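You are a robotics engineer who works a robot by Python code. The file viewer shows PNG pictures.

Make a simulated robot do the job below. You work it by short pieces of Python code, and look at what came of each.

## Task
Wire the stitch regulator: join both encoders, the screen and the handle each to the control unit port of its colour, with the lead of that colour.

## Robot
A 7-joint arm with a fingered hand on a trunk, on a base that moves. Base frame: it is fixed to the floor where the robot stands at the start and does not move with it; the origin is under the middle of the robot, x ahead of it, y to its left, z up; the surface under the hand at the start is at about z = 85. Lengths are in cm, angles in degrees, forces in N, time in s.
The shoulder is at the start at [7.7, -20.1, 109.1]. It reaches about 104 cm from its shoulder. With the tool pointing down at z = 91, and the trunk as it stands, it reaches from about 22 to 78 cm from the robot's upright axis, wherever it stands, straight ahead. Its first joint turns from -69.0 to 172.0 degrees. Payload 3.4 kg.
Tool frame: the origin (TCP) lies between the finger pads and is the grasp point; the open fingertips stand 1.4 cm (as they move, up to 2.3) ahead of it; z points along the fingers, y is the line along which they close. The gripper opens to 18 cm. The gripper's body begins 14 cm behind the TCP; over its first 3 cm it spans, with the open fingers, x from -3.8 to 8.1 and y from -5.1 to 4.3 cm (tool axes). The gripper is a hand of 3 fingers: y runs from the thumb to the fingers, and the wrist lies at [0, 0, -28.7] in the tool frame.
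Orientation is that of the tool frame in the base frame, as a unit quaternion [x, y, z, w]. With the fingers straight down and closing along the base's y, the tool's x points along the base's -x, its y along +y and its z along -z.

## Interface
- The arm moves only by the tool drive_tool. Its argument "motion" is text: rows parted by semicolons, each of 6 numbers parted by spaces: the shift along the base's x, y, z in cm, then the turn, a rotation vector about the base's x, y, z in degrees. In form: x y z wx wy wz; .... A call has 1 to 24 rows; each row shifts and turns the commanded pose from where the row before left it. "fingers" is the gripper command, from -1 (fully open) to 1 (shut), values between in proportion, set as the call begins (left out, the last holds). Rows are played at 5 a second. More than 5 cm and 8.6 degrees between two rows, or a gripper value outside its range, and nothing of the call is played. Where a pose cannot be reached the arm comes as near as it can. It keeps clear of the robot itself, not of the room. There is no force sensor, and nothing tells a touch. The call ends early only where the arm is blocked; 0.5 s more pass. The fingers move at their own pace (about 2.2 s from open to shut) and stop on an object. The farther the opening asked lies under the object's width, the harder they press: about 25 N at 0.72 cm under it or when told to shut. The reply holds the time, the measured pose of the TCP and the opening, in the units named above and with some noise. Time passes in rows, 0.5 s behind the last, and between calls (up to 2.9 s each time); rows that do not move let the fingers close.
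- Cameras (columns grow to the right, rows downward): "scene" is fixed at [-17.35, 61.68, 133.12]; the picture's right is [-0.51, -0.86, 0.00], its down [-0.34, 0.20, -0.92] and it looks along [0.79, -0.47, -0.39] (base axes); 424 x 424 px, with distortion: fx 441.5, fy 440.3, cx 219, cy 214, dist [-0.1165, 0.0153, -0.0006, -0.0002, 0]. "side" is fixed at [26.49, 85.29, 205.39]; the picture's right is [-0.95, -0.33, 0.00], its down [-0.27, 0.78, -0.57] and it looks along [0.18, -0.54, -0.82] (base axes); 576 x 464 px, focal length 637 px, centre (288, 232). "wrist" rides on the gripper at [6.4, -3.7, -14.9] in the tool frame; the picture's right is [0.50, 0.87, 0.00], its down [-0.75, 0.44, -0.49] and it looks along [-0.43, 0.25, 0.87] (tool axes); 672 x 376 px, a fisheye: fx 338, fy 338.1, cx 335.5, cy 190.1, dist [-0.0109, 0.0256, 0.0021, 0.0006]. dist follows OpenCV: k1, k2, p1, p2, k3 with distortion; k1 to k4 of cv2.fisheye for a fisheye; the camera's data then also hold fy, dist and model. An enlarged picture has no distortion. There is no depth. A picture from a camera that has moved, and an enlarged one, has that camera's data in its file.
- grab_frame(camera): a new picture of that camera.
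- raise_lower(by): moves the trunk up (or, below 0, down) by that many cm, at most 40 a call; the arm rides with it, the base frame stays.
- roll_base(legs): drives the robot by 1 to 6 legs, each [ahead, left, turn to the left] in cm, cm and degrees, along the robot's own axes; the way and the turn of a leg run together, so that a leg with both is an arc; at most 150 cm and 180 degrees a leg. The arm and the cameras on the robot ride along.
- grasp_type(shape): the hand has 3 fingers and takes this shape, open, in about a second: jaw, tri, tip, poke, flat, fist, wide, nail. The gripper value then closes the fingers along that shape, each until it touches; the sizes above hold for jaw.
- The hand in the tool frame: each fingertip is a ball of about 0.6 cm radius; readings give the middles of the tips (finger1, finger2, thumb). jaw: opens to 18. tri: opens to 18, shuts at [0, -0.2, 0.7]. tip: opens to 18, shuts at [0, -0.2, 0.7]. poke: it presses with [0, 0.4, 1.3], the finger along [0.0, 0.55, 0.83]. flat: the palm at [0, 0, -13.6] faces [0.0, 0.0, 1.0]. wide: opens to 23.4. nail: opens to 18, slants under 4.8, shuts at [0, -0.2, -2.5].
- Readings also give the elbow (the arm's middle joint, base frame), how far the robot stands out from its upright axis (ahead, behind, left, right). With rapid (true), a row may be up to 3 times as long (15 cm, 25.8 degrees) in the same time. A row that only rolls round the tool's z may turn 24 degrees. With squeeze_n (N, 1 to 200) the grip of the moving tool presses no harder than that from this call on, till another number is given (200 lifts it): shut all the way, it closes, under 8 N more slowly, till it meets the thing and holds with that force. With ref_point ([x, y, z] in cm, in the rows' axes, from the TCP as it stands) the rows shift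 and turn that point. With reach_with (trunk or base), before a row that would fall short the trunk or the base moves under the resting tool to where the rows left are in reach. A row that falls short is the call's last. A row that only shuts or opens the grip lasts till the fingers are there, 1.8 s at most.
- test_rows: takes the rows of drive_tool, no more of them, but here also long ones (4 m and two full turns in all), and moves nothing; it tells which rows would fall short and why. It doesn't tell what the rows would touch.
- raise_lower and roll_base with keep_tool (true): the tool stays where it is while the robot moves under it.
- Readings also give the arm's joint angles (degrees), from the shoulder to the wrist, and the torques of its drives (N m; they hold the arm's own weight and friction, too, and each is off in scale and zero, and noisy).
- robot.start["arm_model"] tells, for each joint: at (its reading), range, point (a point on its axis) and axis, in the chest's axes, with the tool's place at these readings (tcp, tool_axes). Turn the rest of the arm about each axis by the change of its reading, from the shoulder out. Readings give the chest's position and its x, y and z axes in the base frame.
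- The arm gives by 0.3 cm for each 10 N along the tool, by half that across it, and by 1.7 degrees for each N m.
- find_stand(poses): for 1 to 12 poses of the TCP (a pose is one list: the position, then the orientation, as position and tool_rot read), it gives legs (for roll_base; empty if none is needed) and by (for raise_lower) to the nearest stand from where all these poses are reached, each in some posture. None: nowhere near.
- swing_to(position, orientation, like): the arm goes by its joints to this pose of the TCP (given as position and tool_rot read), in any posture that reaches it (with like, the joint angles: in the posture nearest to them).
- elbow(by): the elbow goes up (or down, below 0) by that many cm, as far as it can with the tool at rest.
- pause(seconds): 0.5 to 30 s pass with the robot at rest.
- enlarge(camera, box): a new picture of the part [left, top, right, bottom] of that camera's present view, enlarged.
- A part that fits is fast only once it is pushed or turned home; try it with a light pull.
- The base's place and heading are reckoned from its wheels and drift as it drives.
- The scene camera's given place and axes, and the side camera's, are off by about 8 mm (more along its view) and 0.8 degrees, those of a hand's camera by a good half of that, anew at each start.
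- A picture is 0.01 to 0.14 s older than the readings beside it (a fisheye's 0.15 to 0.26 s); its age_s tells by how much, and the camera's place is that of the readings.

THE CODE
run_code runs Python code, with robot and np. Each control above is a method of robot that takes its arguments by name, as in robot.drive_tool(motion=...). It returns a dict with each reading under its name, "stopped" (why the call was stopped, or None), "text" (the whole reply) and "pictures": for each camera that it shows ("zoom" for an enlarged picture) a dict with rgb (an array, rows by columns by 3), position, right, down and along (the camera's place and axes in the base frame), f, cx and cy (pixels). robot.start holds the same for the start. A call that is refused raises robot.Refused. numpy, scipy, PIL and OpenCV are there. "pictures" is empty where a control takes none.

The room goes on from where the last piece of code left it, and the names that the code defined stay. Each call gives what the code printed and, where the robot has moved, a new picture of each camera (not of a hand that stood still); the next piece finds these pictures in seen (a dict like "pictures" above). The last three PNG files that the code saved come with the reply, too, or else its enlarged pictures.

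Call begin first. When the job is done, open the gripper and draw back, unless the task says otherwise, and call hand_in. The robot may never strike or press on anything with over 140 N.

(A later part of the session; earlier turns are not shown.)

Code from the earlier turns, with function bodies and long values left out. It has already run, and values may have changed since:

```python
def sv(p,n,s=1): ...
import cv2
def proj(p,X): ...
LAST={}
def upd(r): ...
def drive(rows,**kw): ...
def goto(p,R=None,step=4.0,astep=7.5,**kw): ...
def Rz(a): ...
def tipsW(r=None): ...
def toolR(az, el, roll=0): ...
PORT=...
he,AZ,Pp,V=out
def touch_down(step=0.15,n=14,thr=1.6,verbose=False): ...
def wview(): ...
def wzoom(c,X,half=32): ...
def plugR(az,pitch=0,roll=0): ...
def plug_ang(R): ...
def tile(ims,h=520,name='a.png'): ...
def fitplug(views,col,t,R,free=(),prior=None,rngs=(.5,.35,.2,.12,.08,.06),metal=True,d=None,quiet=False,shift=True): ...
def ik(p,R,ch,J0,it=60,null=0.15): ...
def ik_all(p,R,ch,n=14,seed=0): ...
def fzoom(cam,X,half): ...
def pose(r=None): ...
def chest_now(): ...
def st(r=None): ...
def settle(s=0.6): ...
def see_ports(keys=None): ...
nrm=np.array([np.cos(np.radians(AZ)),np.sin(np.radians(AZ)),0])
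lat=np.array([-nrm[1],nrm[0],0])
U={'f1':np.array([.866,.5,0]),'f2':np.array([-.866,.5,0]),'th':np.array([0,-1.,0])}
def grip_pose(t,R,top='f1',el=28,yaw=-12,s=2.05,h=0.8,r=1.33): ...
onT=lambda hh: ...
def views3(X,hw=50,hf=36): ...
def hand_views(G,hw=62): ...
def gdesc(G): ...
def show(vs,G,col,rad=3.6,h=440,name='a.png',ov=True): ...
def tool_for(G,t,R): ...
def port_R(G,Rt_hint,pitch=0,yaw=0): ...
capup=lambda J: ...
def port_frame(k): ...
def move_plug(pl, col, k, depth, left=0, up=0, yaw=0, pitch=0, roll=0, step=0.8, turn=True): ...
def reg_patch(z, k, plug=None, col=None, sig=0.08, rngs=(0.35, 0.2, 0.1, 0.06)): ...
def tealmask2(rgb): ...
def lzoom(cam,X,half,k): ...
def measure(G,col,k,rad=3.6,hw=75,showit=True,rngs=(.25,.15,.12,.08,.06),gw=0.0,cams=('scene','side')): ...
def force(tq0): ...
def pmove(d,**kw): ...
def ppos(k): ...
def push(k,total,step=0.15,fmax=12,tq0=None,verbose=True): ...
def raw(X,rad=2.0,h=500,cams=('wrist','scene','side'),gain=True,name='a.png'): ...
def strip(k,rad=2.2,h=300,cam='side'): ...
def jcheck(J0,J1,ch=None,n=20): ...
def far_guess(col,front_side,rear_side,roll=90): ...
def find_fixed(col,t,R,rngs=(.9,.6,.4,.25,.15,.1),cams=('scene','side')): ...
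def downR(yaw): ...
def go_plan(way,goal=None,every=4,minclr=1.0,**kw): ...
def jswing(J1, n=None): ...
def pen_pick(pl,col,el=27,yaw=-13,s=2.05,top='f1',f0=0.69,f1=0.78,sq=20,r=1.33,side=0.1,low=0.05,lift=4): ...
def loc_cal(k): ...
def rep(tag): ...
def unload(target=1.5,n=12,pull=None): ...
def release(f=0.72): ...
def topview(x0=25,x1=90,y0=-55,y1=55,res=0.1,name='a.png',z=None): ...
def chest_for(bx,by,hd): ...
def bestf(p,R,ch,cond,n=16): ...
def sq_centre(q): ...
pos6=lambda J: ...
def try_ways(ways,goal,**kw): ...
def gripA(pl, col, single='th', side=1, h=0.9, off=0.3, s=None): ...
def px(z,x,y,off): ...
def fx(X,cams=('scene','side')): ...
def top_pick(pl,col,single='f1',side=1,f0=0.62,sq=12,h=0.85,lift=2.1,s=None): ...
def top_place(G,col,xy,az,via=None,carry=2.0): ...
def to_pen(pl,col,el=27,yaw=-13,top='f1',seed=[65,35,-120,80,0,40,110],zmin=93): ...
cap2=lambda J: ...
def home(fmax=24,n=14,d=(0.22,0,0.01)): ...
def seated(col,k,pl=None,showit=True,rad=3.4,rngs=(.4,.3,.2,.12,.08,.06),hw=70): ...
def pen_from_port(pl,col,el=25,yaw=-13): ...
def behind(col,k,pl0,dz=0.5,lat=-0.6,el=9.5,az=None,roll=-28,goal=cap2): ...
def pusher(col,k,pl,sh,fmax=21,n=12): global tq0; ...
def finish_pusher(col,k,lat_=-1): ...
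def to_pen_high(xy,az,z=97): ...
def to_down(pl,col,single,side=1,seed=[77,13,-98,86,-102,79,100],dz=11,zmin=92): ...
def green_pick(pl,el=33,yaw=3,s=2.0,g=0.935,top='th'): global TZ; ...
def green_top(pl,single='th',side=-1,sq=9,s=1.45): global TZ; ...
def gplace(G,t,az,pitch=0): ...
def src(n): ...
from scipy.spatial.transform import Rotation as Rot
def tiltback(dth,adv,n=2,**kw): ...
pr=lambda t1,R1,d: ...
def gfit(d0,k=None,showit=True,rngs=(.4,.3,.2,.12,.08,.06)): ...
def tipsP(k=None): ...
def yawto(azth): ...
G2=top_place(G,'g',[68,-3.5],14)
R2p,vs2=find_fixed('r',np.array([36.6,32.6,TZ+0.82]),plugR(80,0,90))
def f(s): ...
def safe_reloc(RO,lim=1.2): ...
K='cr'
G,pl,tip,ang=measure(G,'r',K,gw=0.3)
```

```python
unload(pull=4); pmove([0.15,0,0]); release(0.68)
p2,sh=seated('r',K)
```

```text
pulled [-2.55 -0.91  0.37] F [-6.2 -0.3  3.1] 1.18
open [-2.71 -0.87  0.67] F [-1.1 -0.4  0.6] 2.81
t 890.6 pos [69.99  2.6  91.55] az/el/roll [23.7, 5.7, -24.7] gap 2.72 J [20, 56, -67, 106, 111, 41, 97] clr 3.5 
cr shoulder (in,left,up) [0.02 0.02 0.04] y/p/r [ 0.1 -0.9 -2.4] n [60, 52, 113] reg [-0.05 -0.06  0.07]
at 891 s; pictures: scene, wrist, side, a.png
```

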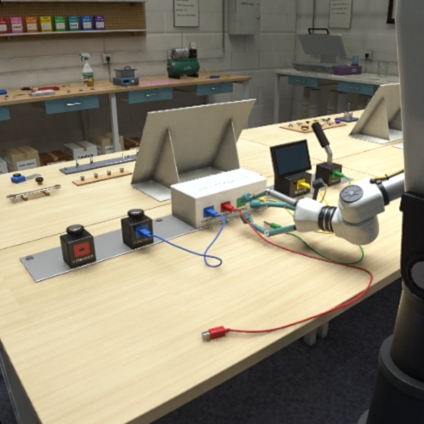

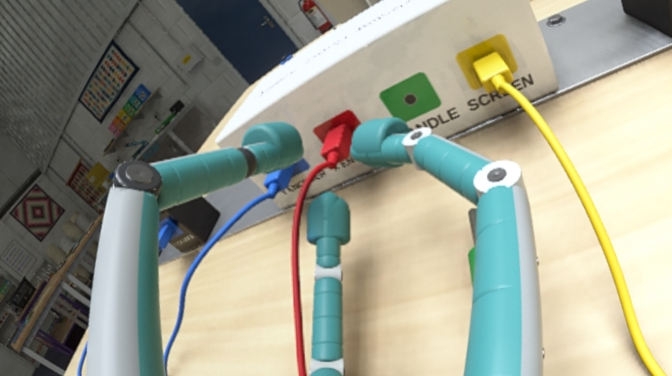

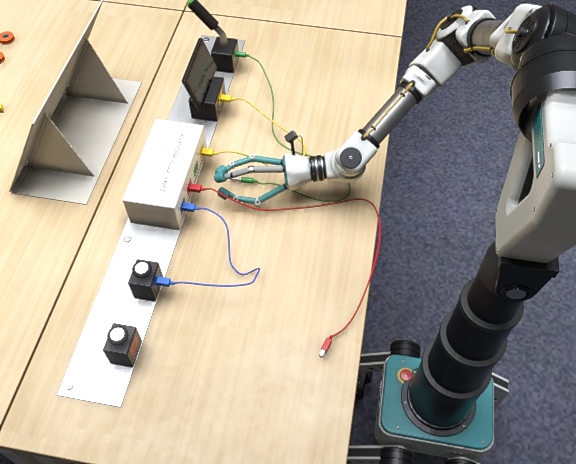

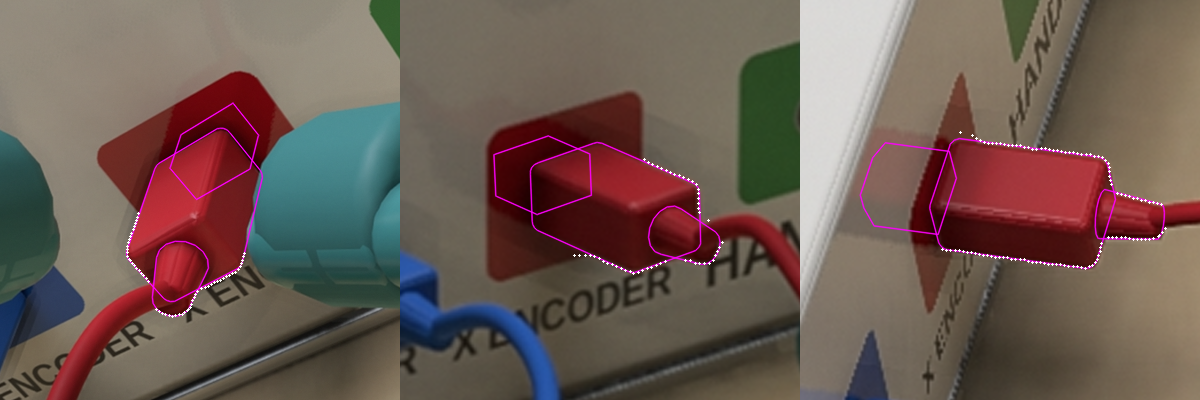

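```python
pmove([-1.5,-1.5,0.6]); pmove([-1.5,-1.8,0.8]); pmove([-1,-1.0,1.5]); settle(); st()
t_,R_=pose(); raw(t_+R_.apply([0,0,-3])+[0,0,-2],rad=8,h=500,cams=('scene','side'))
```

```text
t 893.8 pos [66.61 -2.25 94.31] az/el/roll [23.5, 5.6, -24.6] gap 2.72 J [15, 65, -66, 113, 109, 44, 101] clr 6.2
at 894 s; pictures: scene, wrist, side, a.png
```

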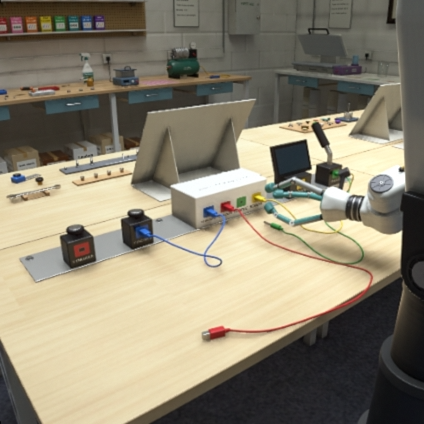

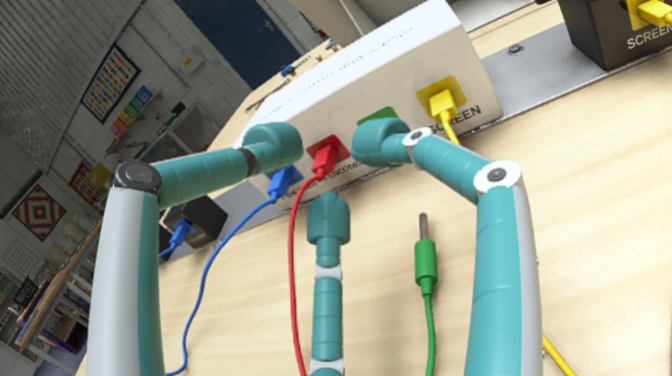

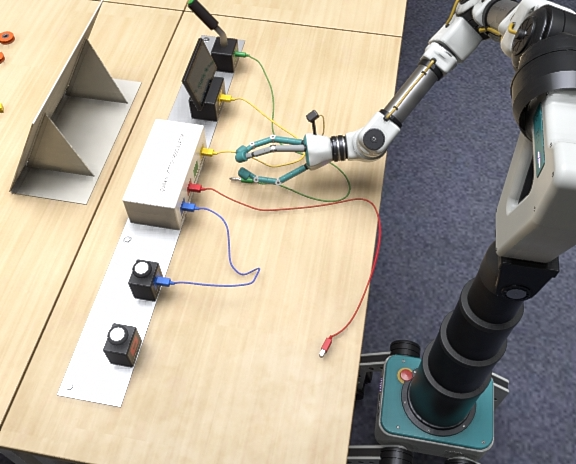

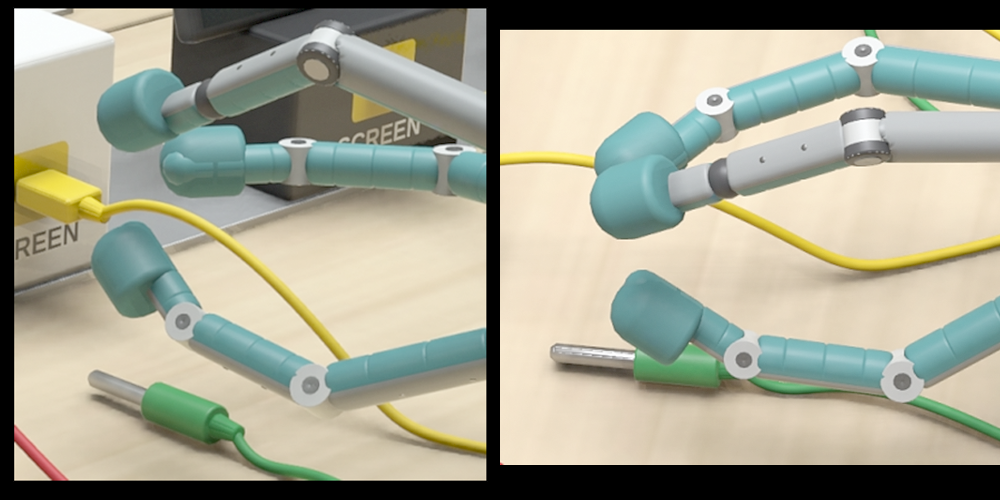

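```python
pmove([-3,0,3]); pmove([-4,0,1]); st()
R2p,vs2=find_fixed('r',R2p[0],R2p[1]); show(vs2,R2p,'r',rad=4,h=350)
gp,gR=grip_pose(*R2p,el=26,yaw=-13); Gt=(np.array([0.1,-0.2,2.76]),G[1])
Rp=port_R(Gt,toolR(33,11,-30),pitch=-2); pa,Ra=tool_for(Gt,PORT['dr']-1.0*nrm,Rp)
for by in (30,35,40,45,50):
  for dx in (0,-3):
    ch=chest_for(10.2-0.143*by+dx,by,7.9); out=[]
    for dz in (10,0):
        s=[s for s in ik_all(gp+[0,0,dz],gR,ch,10) if s[2][5]>0 and s[2][2]<-70]; out.append(f(s[0]) if s else None)
    s=[s for s in ik_all(pa,Ra,ch,10) if capup(s[2])==0]; out.append(f(s[0]) if s else None)
    print(by,dx,out)
```

```text
t 895.2 pos [59.85 -3.28 98.31] az/el/roll [23.6, 5.8, -24.7] gap 2.72 J [10, 74, -68, 126, 109, 51, 98] clr 10.1 
plug [36.71 33.03 85.77] az/pitch/roll [81.3  0.2 88.2] n [227, 180] med 0.0087 {} sh [0.05 0.05]
30 0 [(3, 18.2, [52, 72, -107, 141, 149, 21, -42]), (18, 8.2, [16, 64, -76, 126, 143, 10, -48]), (37, 2.3, [10, 14, -45, 91, 116, 29, 58])]
30 -3 [(6, 18.2, [56, 71, -107, 138, 153, 18, -42]), (19, 8.3, [32, 64, -92, 125, 131, 14, -31]), (36, 2.3, [13, 13, -43, 87, 117, 26, 59])]
35 0 [(4, 18.3, [35, 81, -90, 140, 142, 11, -38]), (16, 8.2, [19, 71, -85, 128, 107, 13, -13]), (43, 2.4, [9, 20, -43, 94, 118, 27, 60])]
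35 -3 [(7, 18.3, [46, 79, -97, 137, 144, 9, -36]), (19, 8.1, [21, 70, -83, 125, 108, 10, -11]), (39, 1.8, [36, 28, -82, 89, 125, 50, 84])]
40 0 [(3, 18.0, [33, 87, -95, 141, 97, 11, 2]), (19, 8.0, [20, 75, -92, 125, 76, 18, 16]), (41, 1.6, [36, 35, -85, 96, 123, 53, 87])]
40 -3 [(6, 17.9, [33, 86, -92, 138, 95, 9, 7]), (22, 8.2, [9, 74, -77, 122, 64, 13, 28]), (39, 1.5, [41, 34, -89, 92, 125, 52, 91])]
45 0 [(9, 18.4, [25, 92, -94, 135, 57, 19, 37]), (25, 8.6, [4, 79, -78, 119, 49, 22, 41]), (43, 1.4, [37, 41, -87, 97, 121, 52, 92])]
45 -3 [(12, 18.8, [26, 90, -92, 132, 51, 17, 46]), (28, 9.0, [7, 77, -78, 116, 43, 21, 49]), (42, 1.3, [42, 39, -90, 93, 122, 51, 95])]
50 0 [(16, 19.3, [21, 95, -93, 128, 40, 27, 54]), (31, 9.1, [12, 82, -88, 113, 40, 30, 51]), (45, 1.2, [40, 45, -92, 98, 119, 52, 99])]
50 -3 [(20, 19.4, [41, 93, -109, 124, 33, 26, 64]), (34, 9.5, [14, 81, -87, 110, 36, 30, 58]), (46, 1.2, [40, 44, -89, 93, 118, 48, 100])]
at 895 s; pictures: scene, wrist, side, a.png
```

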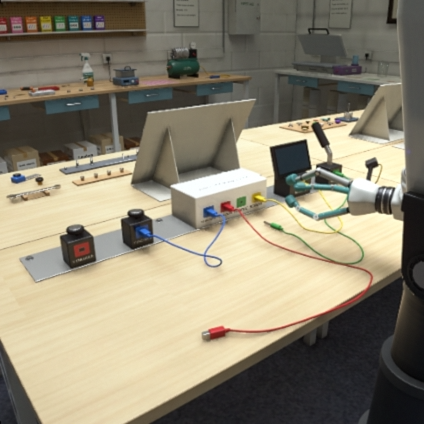

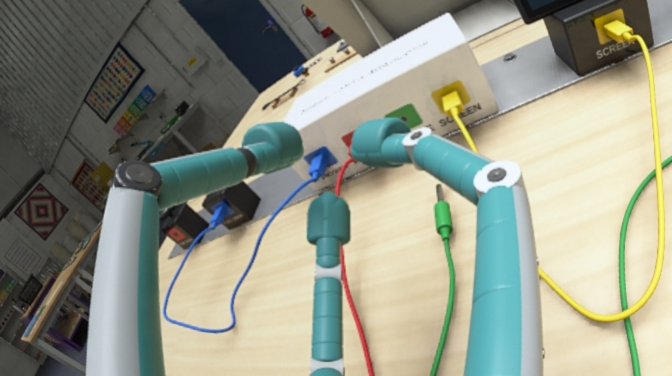

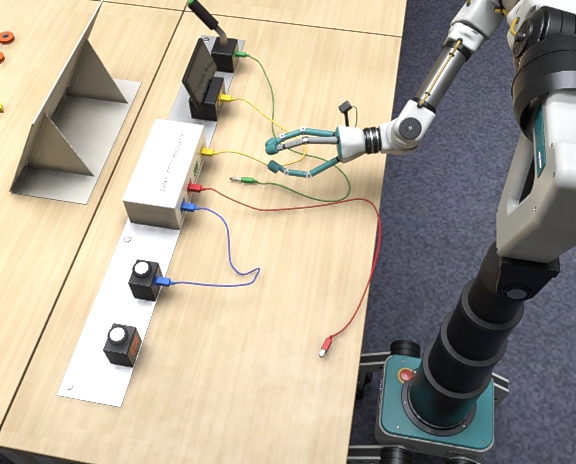

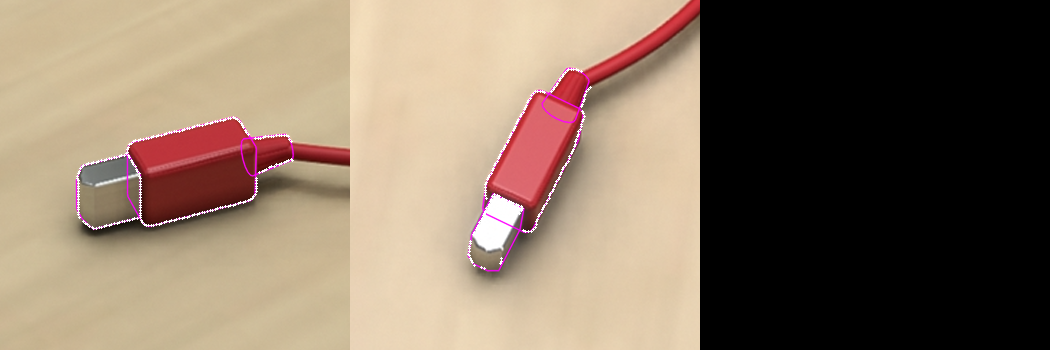

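```python
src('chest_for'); print(chest_now())
for bx,by,hd in [(3,38,7.9),(0,38,7.9),(-4,38,7.9),(2,42,7.9),(-3,42,7.9),(2,36,25),(2,36,-10),(-2,36,-15),(2,40,20),(0,32,30),(-4,32,8)]:
    ch=chest_for(bx,by,hd); out=[]
    for dz in (6,0):
        J,e,m,pts,axs=ik(gp+[0,0,dz],gR,ch,[25,78,-92,115,30,28,60],40,0.02); out.append((np.round(J).astype(int).tolist(),round(e,1),round(m)))
    print(bx,by,hd,out)
```

```text
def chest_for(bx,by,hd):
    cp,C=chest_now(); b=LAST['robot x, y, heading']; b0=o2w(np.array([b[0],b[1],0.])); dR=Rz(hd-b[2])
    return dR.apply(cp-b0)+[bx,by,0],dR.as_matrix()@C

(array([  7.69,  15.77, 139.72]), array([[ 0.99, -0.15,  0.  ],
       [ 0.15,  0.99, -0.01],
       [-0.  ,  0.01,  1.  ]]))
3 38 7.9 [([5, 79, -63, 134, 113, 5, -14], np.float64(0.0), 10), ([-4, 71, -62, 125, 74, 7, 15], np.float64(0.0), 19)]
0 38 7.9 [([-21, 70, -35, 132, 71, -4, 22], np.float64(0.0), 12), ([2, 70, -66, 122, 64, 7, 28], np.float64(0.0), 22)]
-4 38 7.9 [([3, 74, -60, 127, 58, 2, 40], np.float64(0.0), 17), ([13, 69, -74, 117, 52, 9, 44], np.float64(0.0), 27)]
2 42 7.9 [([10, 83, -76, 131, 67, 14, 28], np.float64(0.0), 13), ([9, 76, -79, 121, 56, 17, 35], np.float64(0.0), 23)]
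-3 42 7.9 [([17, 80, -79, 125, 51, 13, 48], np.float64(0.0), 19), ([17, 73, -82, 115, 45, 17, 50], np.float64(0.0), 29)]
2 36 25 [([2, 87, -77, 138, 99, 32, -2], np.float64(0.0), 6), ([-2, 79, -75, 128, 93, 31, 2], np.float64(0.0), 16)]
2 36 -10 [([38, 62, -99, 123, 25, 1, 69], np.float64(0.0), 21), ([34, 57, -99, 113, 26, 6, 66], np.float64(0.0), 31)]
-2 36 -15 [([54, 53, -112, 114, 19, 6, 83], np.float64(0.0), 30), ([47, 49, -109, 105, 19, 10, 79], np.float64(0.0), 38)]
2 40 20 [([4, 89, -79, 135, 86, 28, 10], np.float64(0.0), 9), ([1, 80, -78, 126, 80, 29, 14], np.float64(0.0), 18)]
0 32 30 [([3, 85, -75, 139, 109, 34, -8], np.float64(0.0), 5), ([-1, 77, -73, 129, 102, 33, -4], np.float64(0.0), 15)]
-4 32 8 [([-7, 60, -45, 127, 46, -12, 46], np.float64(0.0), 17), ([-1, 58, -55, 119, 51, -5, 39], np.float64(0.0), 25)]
at 895 s; pictures: none, as the robot has not moved
```

```python
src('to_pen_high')
G2,vs=find_fixed('g',G2[0],G2[1]); 
gp,gR=gripA(G2,'g','th',-1,h=0.75,s=1.9)
for bx,by in[(7.7,16.5),(9,8),(9.8,2),(10.4,-3)]:
    ch=chest_for(bx,by,7.9); J=ik(gp,gR,ch,[72,40,-92,80,-100,70,130],40,0.03); o=[np.round(J[0]).astype(int).tolist()]
    for d,th in((-5,0),(-2.3,32)):
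        Rt=Rot.from_rotvec(-np.radians(th)*lat)*yawto(AZ-90); J=ik(PORT['cg']+d*nrm+[0,0,0.6],Rt,ch,J[0],40,0.0); o.append((np.round(J[0]).astype(int).tolist(),round(J[1],1),round(J[2])))
    print(bx,by,o)
J1=ik(np.array([56,0,100.]),yawto(AZ-70),chest_now(),[75,50,-95,100,-100,78,120],40,0.03)[0]; print(np.round(J1)); o=jcheck(LAST['joint angles'],J1); print(np.round(o[::2],1))
```

```text
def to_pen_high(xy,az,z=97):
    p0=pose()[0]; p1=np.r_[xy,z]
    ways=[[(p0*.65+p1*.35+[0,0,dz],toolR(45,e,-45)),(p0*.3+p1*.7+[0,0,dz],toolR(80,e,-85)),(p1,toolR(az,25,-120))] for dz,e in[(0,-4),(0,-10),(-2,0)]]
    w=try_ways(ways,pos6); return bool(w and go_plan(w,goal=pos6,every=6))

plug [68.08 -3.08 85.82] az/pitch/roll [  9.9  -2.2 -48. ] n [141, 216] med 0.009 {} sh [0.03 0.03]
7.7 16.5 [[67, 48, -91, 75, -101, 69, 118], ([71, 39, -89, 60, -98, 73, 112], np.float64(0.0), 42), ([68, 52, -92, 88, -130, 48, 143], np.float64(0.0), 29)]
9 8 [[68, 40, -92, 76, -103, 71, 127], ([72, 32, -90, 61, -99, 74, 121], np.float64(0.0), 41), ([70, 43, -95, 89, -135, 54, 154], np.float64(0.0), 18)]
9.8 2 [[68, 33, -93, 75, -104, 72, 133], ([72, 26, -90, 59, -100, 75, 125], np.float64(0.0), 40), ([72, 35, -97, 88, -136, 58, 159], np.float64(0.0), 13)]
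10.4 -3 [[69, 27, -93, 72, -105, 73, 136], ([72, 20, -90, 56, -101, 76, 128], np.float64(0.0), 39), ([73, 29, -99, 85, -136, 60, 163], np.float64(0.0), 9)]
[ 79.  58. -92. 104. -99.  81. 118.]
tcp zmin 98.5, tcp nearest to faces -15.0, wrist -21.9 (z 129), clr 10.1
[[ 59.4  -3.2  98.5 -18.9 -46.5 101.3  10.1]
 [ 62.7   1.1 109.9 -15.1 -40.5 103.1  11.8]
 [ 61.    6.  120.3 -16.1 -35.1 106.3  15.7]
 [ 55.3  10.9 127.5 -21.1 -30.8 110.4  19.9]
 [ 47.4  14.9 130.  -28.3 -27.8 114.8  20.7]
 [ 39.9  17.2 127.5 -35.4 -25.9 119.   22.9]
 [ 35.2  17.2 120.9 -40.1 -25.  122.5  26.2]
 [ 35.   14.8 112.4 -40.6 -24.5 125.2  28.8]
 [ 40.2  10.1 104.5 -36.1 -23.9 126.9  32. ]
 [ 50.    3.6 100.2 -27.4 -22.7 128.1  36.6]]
at 895 s; pictures: 1723_zoom.png, 1724_zoom.png
```

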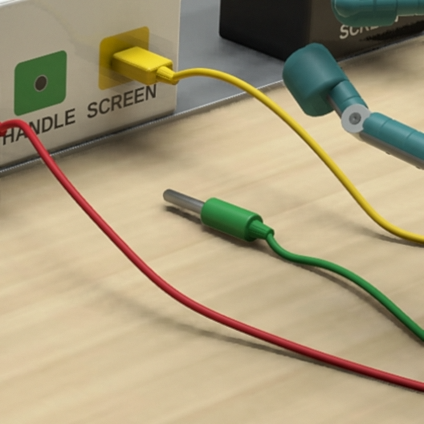

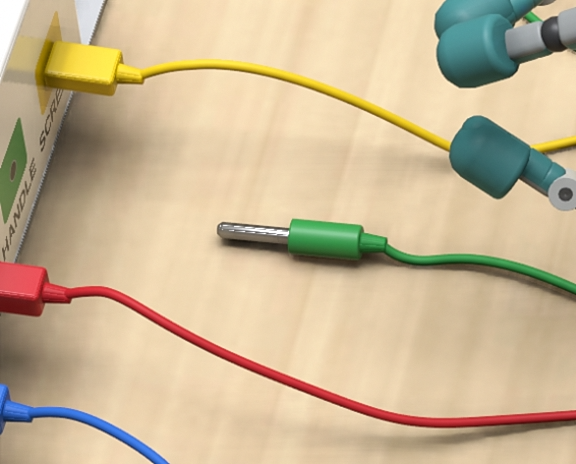

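```python
jswing(J1)
gp,gR=gripA(G2,'g','th',-1,h=0.75,s=1.7)
goto(gp+[-3,0,11],gR); upd(robot.pause(seconds=1)); st()
RO=[see_ports(['cg'])]
```

```text
t 905.1 pos [56.07 -0.13 99.95] az/el/roll [77.8, 89.9, 139.5] gap 2.75 J [76, 58, -88, 105, -100, 82, 118] clr 39.3 
t 907.2 pos [63.26 -3.11 97.38] az/el/roll [-54.4, 89.9, 25.5] gap 2.75 J [74, 55, -87, 90, -100, 80, 124] clr 36.8 
['cg']
at 908 s; pictures: scene, wrist, side, 1736_zoom.png
```

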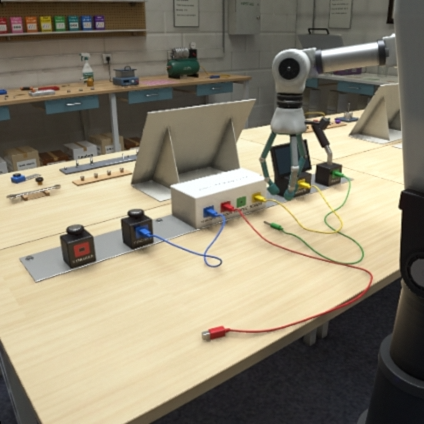

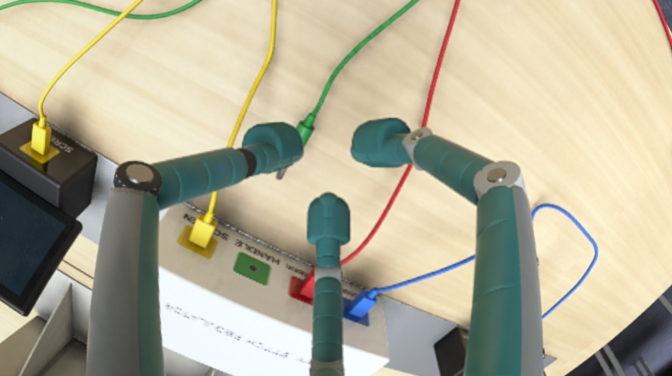

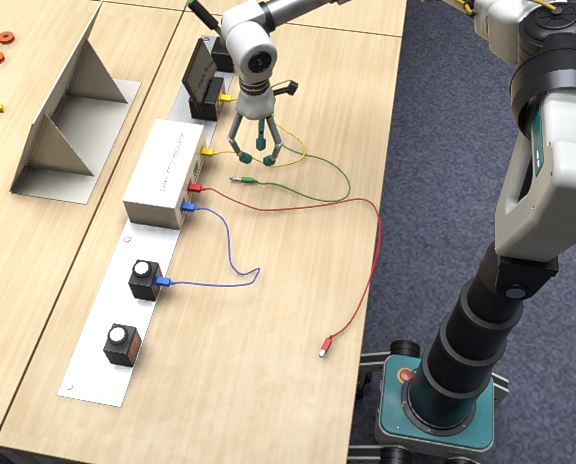

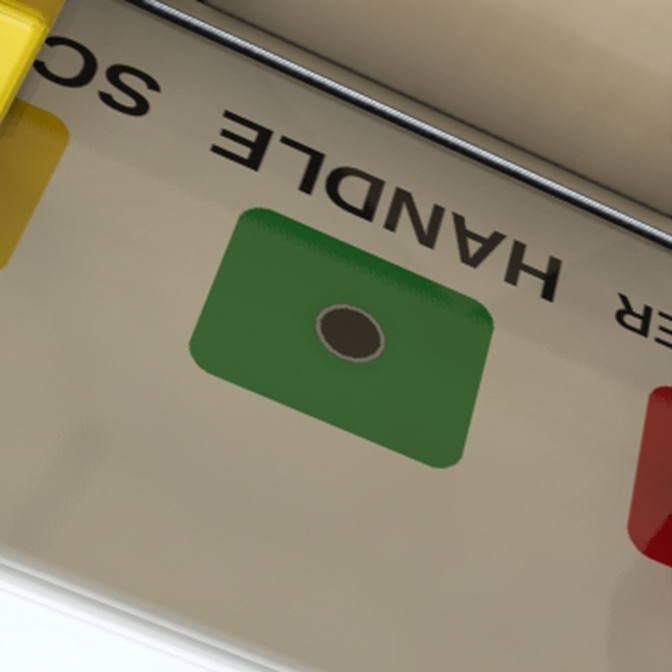

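```python
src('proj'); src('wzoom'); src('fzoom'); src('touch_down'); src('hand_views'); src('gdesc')
c=wview(); z=wzoom(c,PORT['cg']+[0,0,2.5],80); im=z['rgb'].copy()
for h in range(0,8):
    q=proj(z,[PORT['cg']+[0,0,h]+lat*s for s in(-1.5,1.5)]).astype(int); cv2.line(im,tuple(q[0].tolist()),tuple(q[1].tolist()),(255,0,255),1); cv2.putText(im,str(h),tuple(q[1].tolist()),0,0.5,(255,0,255),1)
t_,R_=pose(); ims=[im]
for cm in('scene','side'):
    z=fzoom(cm,t_+[0,0,4],55); im=z['rgb'].copy()
    for nm in('f2','th','f1'):
        for rr in(2,3,4,5,6):
            for hh in(2,3,4,5,6,7,8):
                if nm!='f2': continue
                q=proj(z,t_+R_.apply(rr*U[nm]+[0,0,0.7-hh]))[0]; cv2.circle(im,tuple(q.astype(int).tolist()),2,(255,0,255) if rr%2==0 else (0,0,255),-1)
    ims.append(im)
tile(ims,620); print(LAST['fingertips'])
```

```text
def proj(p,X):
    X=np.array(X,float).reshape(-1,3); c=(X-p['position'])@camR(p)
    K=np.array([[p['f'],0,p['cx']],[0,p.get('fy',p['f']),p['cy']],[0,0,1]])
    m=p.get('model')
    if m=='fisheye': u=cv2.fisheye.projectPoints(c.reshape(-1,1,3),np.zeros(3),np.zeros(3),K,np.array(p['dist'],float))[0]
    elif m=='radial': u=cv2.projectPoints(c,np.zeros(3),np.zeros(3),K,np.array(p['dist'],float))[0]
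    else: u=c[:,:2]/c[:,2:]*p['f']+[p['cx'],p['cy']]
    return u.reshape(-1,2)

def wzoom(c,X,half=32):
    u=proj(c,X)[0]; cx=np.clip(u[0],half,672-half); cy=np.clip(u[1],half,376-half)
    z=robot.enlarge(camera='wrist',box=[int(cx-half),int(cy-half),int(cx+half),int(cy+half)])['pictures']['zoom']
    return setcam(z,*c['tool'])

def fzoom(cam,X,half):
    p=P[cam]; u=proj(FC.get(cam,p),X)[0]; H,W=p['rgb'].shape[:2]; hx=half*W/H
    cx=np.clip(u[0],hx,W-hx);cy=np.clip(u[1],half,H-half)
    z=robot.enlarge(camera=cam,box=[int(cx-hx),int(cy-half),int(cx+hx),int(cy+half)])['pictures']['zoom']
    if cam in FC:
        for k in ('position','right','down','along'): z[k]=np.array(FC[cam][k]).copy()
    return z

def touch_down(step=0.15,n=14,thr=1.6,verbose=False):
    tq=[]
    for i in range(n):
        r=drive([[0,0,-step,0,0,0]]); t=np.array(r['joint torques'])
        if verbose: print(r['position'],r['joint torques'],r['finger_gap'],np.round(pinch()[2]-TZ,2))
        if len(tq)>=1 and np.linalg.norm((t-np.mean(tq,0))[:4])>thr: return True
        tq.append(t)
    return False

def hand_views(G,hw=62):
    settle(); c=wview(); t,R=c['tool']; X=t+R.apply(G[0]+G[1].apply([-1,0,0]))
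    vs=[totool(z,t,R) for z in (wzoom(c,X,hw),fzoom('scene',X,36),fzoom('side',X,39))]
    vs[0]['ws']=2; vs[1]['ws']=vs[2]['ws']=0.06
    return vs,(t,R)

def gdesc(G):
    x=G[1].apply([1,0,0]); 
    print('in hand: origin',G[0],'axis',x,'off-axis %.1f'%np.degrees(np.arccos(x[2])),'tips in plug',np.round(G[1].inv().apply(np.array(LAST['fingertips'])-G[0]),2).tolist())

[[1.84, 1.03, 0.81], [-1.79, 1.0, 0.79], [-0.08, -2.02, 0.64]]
at 908 s; pictures: none, as the robot has not moved
```

```python
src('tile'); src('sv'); print([i.shape for i in ims])
sv(np.concatenate([cv2.resize(i,(int(i.shape[1]*600/i.shape[0]),600)) for i in ims],1),'c.png')
```

```text
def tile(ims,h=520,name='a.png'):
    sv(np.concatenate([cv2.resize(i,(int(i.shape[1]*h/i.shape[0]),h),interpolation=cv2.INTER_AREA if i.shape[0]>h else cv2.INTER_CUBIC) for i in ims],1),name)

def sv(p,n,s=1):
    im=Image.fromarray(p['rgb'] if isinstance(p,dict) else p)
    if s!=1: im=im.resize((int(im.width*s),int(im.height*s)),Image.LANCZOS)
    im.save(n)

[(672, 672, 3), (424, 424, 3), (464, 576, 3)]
at 908 s; pictures: c.png
```

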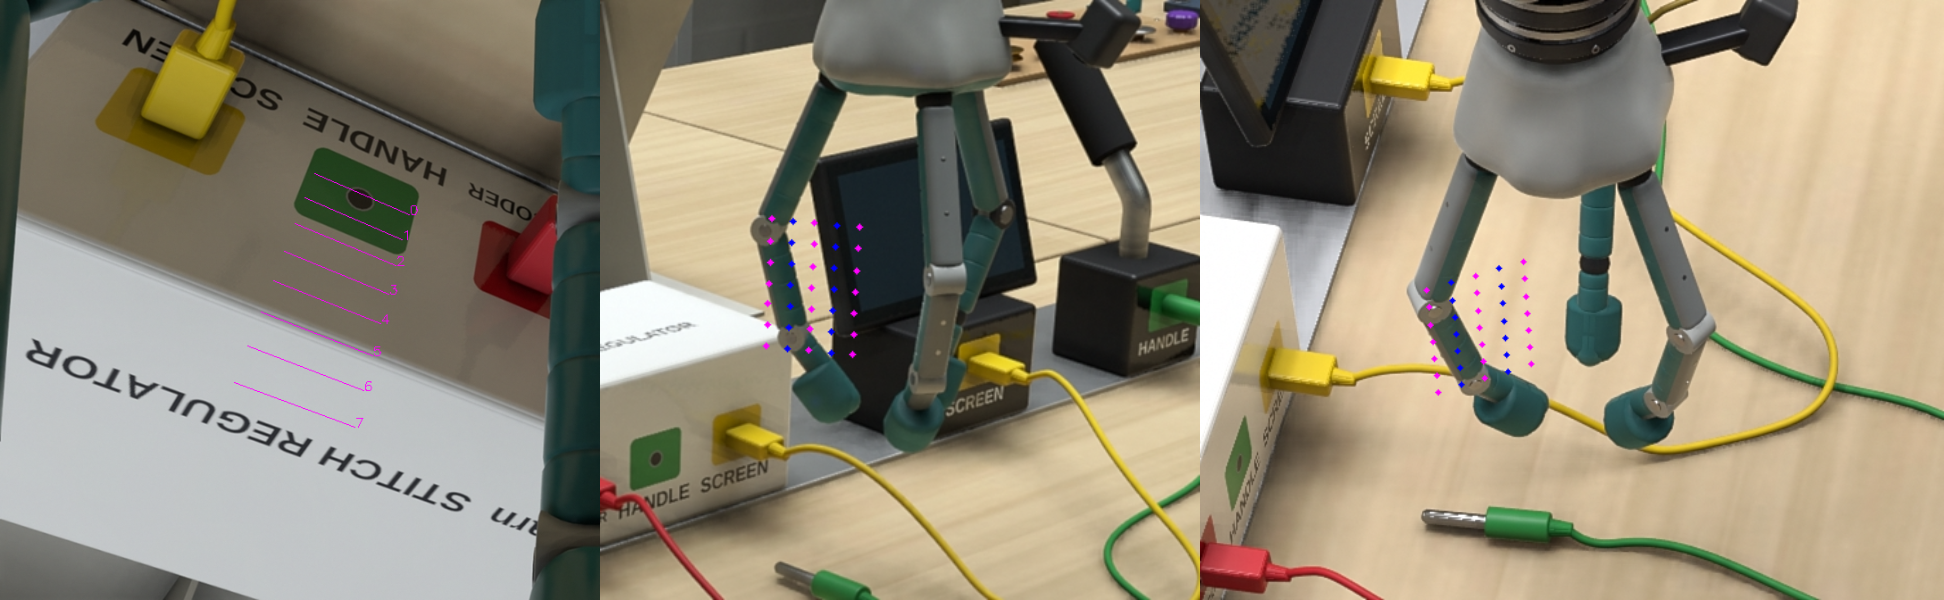

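```python
TZ=85.05; K='cg'
pl=G2; s=1.5
gp,gR=gripA(pl,'g','th',-1,h=0.75,s=s)
goto(gp+[0,0,5],gR,fingers=0.4,astep=8); settle()
vs=views3(pl[0],70); vs[0]['ws']=1; vs[1]['ws']=vs[2]['ws']=0.05
pl=fitplug(vs,'g',*pl,prior=onT(0.72))[:2]
gp,gR=gripA(pl,'g','th',-1,h=0.75,s=s,off=0.38)
drive([np.zeros(6)]*3,fingers=0.61); goto(gp+[0,0,2],gR); goto(gp+[0,0,0.5],gR,step=0.8); settle(); st(); print(np.round(Rz(plug_ang(pl[1])[0]).inv().apply(tipsW()-pl[0]),2).tolist())
print('touch',touch_down(step=0.12,n=9,thr=1.4),tipsW()[:,2]-TZ); drive([[0,0,0.1,0,0,0]])
drive([np.zeros(6)]*6,fingers=1.0,squeeze_n=9); print(LAST['fingertips'],LAST['finger_gap'],tipsW()[:,2]-TZ)
print(np.round(Rz(plug_ang(pl[1])[0]).inv().apply(tipsW()-pl[0]),2).tolist())
raw(pl[0]+pl[1].apply([-1,0,0]),rad=4,h=440,name='c.png')
```

```text
plug [68.21 -3.13 85.78] az/pitch/roll [ 10.7  -1.7 -41.8] n [244, 150, 157] med 0.0063 {} sh [0.   0.08 0.1 ]
t 912.9 pos [66.58 -3.02 87.09] az/el/roll [-56.5, 89.6, 22.6] gap 3.49 J [68, 48, -91, 75, -101, 70, 117] clr 26.2 
[[-3.61, 1.61, 0.58], [0.46, 1.65, 0.53], [-1.62, -1.99, 0.58]]
touch True [0.63 0.58 0.75]
[[0.68, 0.68, 0.55], [-0.62, 0.69, 0.45], [-0.04, -1.43, 0.73]] 1.76 [0.79 0.89 0.63]
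[[-2.16, 1.17, 0.06], [-0.86, 1.19, 0.16], [-1.43, -0.94, -0.1]]
at 918 s; pictures: scene, wrist, side, c.png
```

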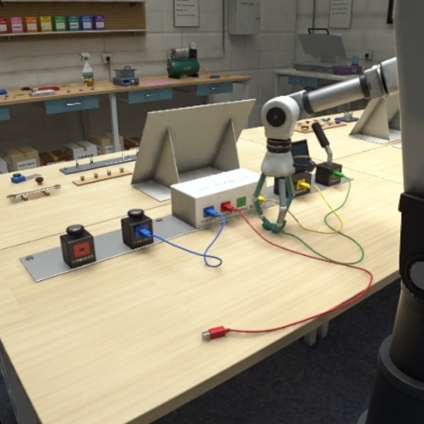

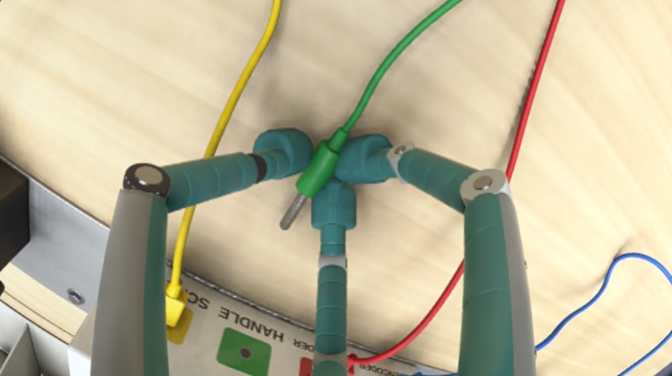

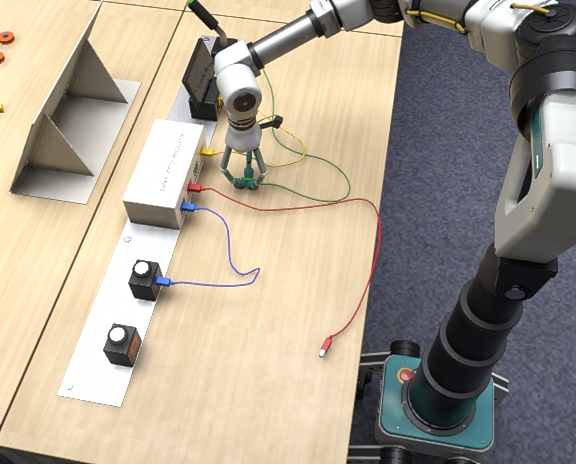

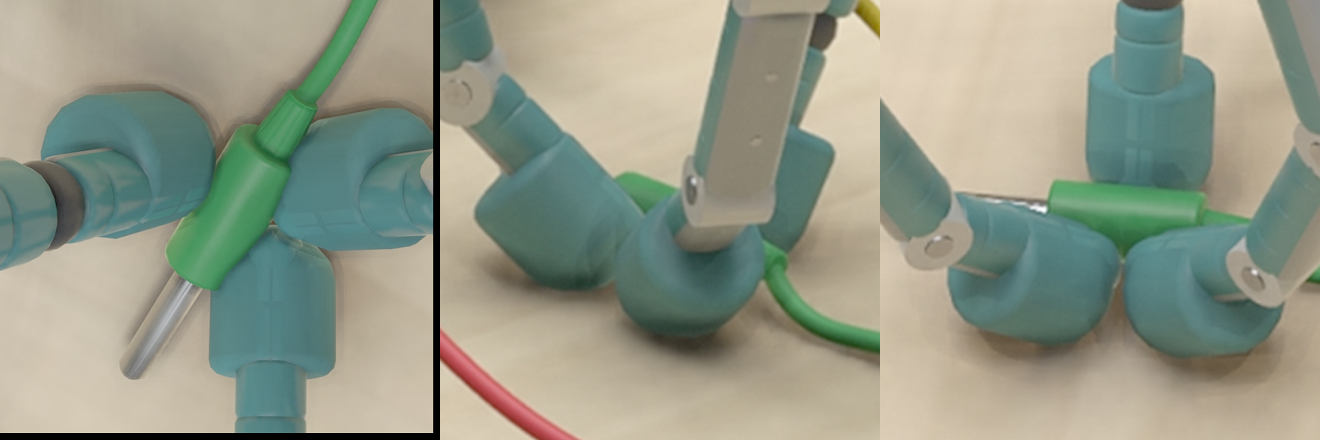

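```python
drive([np.zeros(6)]*2,fingers=1.0,squeeze_n=3); tq0=np.array(LAST['joint torques'])
for i in range(4):
    tiltback(4.2,0.0); print('    z',np.round(tipsW()[:,2]-TZ,2))
drive([np.zeros(6)]*3,fingers=1.0,squeeze_n=9); print(LAST['fingertips'],LAST['finger_gap'])
t_,R_=pose(); G=(R_.inv().apply(pl[0]-t_),R_.inv()*pl[1])
drive([[0,0,0.7,0,0,0]]*4)
vs,T_=hand_views(G,85); G=fitplug(vs,'g',*G,rngs=(.7,.5,.3,.2,.12,.08,.06))[:2]; a=plug_ang(T_[1]*G[1]); print(a,G[0],G[1].apply([1,0,0])); st()
print('tips',np.round(plugR(a[0],a[1],0).inv().apply(T_[1].apply(np.array(LAST['fingertips'])-G[0])),2).tolist()); show(vs,G,'g',rad=4.5,h=400,name='c.png')
```

```text
tilt 4.3 piv [-11.74  -1.56  -3.71] F [ 0.8  0.1 -1.1] 1.96
    z [0.7  0.86 0.77]
tilt 8.4 piv [-11.79  -1.59  -3.68] F [ 1.9  0.1 -4. ] 1.98
    z [0.74 0.93 0.77]
tilt 12.6 piv [-11.87  -1.77  -3.53] F [ 1.7  0.4 -3.6] 1.98
    z [0.8  1.16 0.93]
tilt 16.7 piv [-11.92  -1.64  -3.51] F [ 2.4  0.8 -6.5] 1.99
    z [0.71 1.24 0.97]
[[0.98, 0.72, 0.52], [-0.83, 0.68, 0.54], [-0.03, -1.3, 0.57]] 1.83
plug [-1.85 -0.7   0.78] az/pitch/roll [-164.     6.6  108.4] n [133, 21, 59] med 0.0035 {} sh [0.   0.04 0.06]
[ -5.4   9.7 -67.7] [-1.85 -0.7   0.78] [-0.96 -0.27  0.12]
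t 925.2 pos [66.45 -3.23 89.06] az/el/roll [8.1, 73.1, 87.4] gap 1.56 J [66, 58, -90, 94, -117, 59, 132] clr 26.2 
tips [[-3.01, 0.6, -0.12], [-1.37, 1.04, 0.15], [-1.44, -1.07, -0.19]]
at 925 s; pictures: scene, wrist, side, c.png
```

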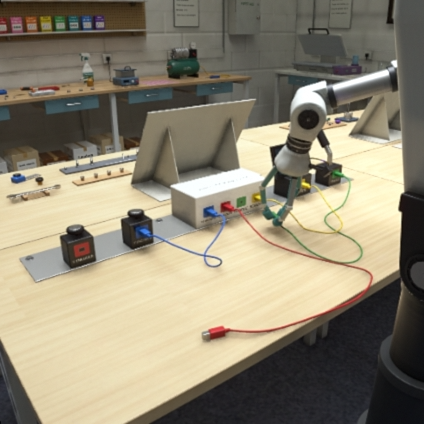

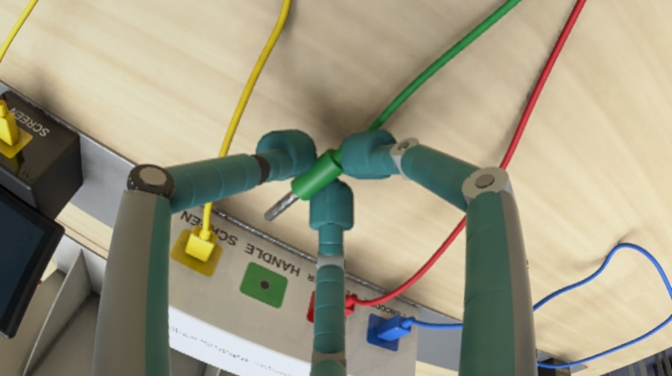

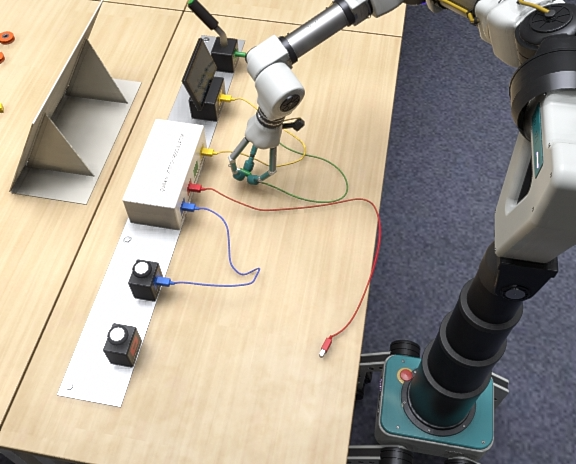

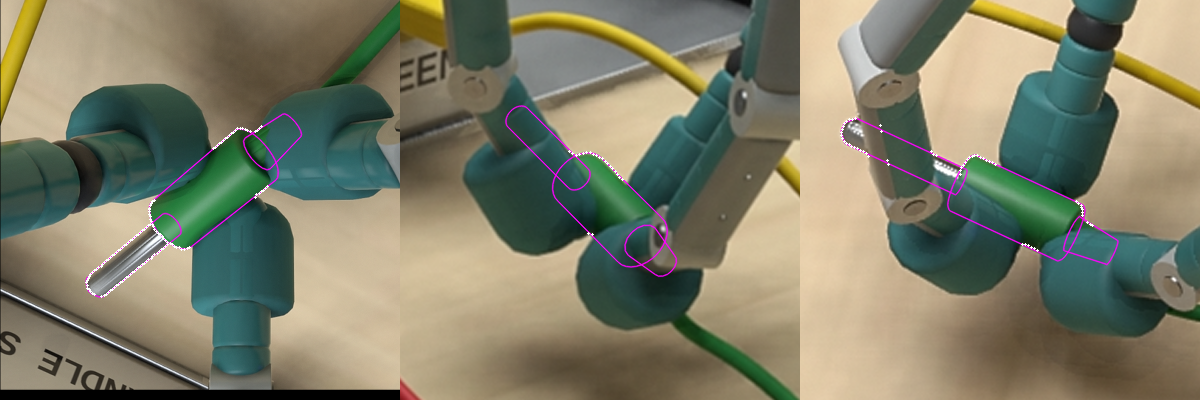

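```python
t_,R_=pose(); pl=(t_+R_.apply(G[0]),R_*G[1])
move_plug(pl,'g',K,-4.5,up=0.0,left=-0.5,step=1.0); st()
G,pl,tip,ang=measure(G,'g',K,rad=5,rngs=(.45,.3,.2,.12,.08,.06),hw=90,showit=False)
move_plug(pl,'g',K,-2.0,step=0.8); st(); upd(robot.pause(seconds=0.8))
G,pl,tip,ang=measure(G,'g',K,rad=4,rngs=(.3,.2,.12,.08,.06),hw=80); print(tipsP(),LAST['finger_gap'])
```

```text
t 927.4 pos [68.81 -1.72 90.07] az/el/roll [36.3, 82.4, 102.6] gap 1.56 J [69, 51, -90, 79, -101, 64, 105] clr 29.1 
tip (in,left,up) [-4.55 -0.33 -0.04] by old G [-4.59 -0.34  0.  ] y/p/r [ -0.3   0.  -63.1] | G [-1.88 -0.7   0.82] [-0.95 -0.27  0.12] n [137, 23, 59] reg (array([-0.16,  0.06, -0.01]), [24, 24, 24, 24], 0.002) [0.01, 0.04, 0.03]
t 929.6 pos [71.25 -0.88 90.09] az/el/roll [36.7, 82.5, 102.9] gap 1.56 J [70, 48, -89, 74, -100, 65, 102] clr 29.2 
tip (in,left,up) [-1.99  0.01 -0.02] by old G [-1.96  0.02 -0.06] y/p/r [ -0.1  -0.1 -68.1] | G [-1.86 -0.71  0.77] [-0.95 -0.27  0.12] n [104, 17, 46] reg (array([-0.14, -0.01, -0.01]), [24, 24, 24, 24], 0.003) [0.0, 0.03, 0.04]
[[-7.85  0.53 -0.14]
 [-6.22  0.97  0.13]
 [-6.29 -1.14 -0.2 ]] 1.56
at 931 s; pictures: scene, wrist, side, a.png
```

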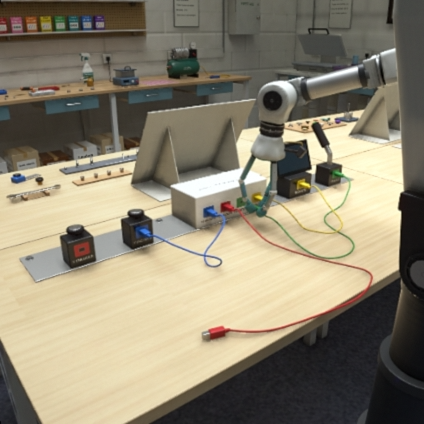

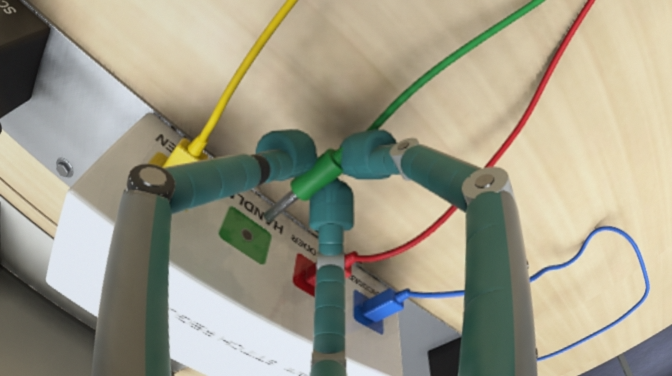

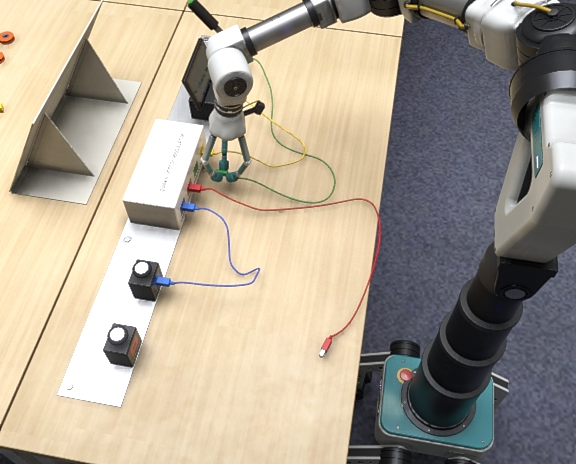

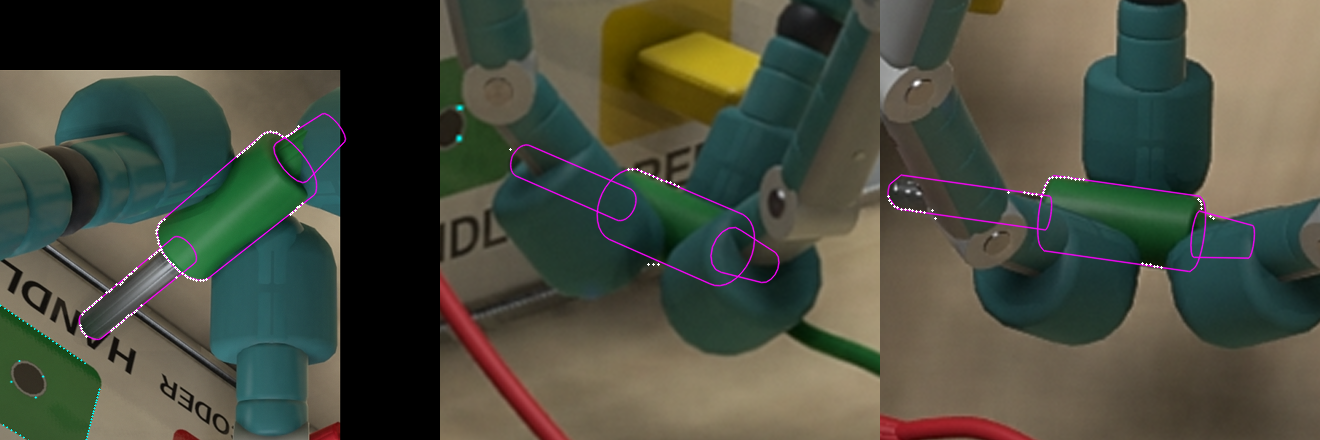

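```python
move_plug(pl,'g',K,-0.6,turn=False); upd(robot.pause(seconds=0.6))
G,pl,tip,ang=measure(G,'g',K,gw=0.3,hw=70,showit=False)
if abs(tip[1])<0.2 and abs(tip[2])<0.2:
    move_plug(pl,'g',K,-0.3,turn=False); settle()
    done,tq0=push(K,2.1,step=0.15,fmax=5.5)
raw(PORT[K]-1.5*nrm+[0,0,1],rad=4.5,h=440,name='c.png'); print(tipsP())
```

```text
tip (in,left,up) [-0.61  0.02  0.02] by old G [-0.6   0.02  0.01] y/p/r [ -0.3  -0.2 -68.1] | G [-1.85 -0.71  0.75] [-0.95 -0.27  0.12] n [108, 16, 46] reg (array([-0.2 , -0.01, -0.11]), [24, 24, 11, 24], 0.003) [0.0, 0.01, 0.02]
0.15 [-5.02 -0.02  0.55] F [0. 0. 0.] 1.56 
0.30 [-4.85  0.03  0.66] F [ 0.8  0.6 -1.8] 1.56 
0.45 [-4.68  0.06  0.61] F [ 0.3  0.2 -0.6] 1.56 
0.60 [-4.61 -0.01  0.57] F [ 0.6  0.4 -1.5] 1.56 
0.75 [-4.49  0.09  0.6 ] F [ 0.3  0.  -0.6] 1.56 
0.90 [-4.26  0.21  0.49] F [ 0.5  0.4 -1.4] 1.56 
1.05 [-3.99  0.21  0.63] F [ 0.2  0.2 -0.3] 1.56 
1.20 [-4.03  0.12  0.49] F [ 0.5 -0.2  0. ] 1.55 
1.35 [-3.99  0.13  0.49] F [ 1.6  0.4 -1. ] 1.55 
1.50 [-3.78  0.04  0.49] F [ 2.8  0.3 -0.6] 1.39 
1.65 [-3.62  0.01  0.6 ] F [3.9 0.4 0.3] 1.35 
1.80 [-3.64 -0.12  0.51] F [ 3.5  0.2 -0.2] 1.35 
1.95 [-3.32  0.04  0.5 ] F [3.4 0.2 0.1] 1.35 
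2.10 [-3.29 -0.02  0.53] F [3.5 0.3 0. ] 1.35 
[[-4.33  0.59 -0.18]
 [-2.78  0.88  0.01]
 [-2.96 -1.09 -0.17]]
at 942 s; pictures: scene, wrist, side, c.png
```

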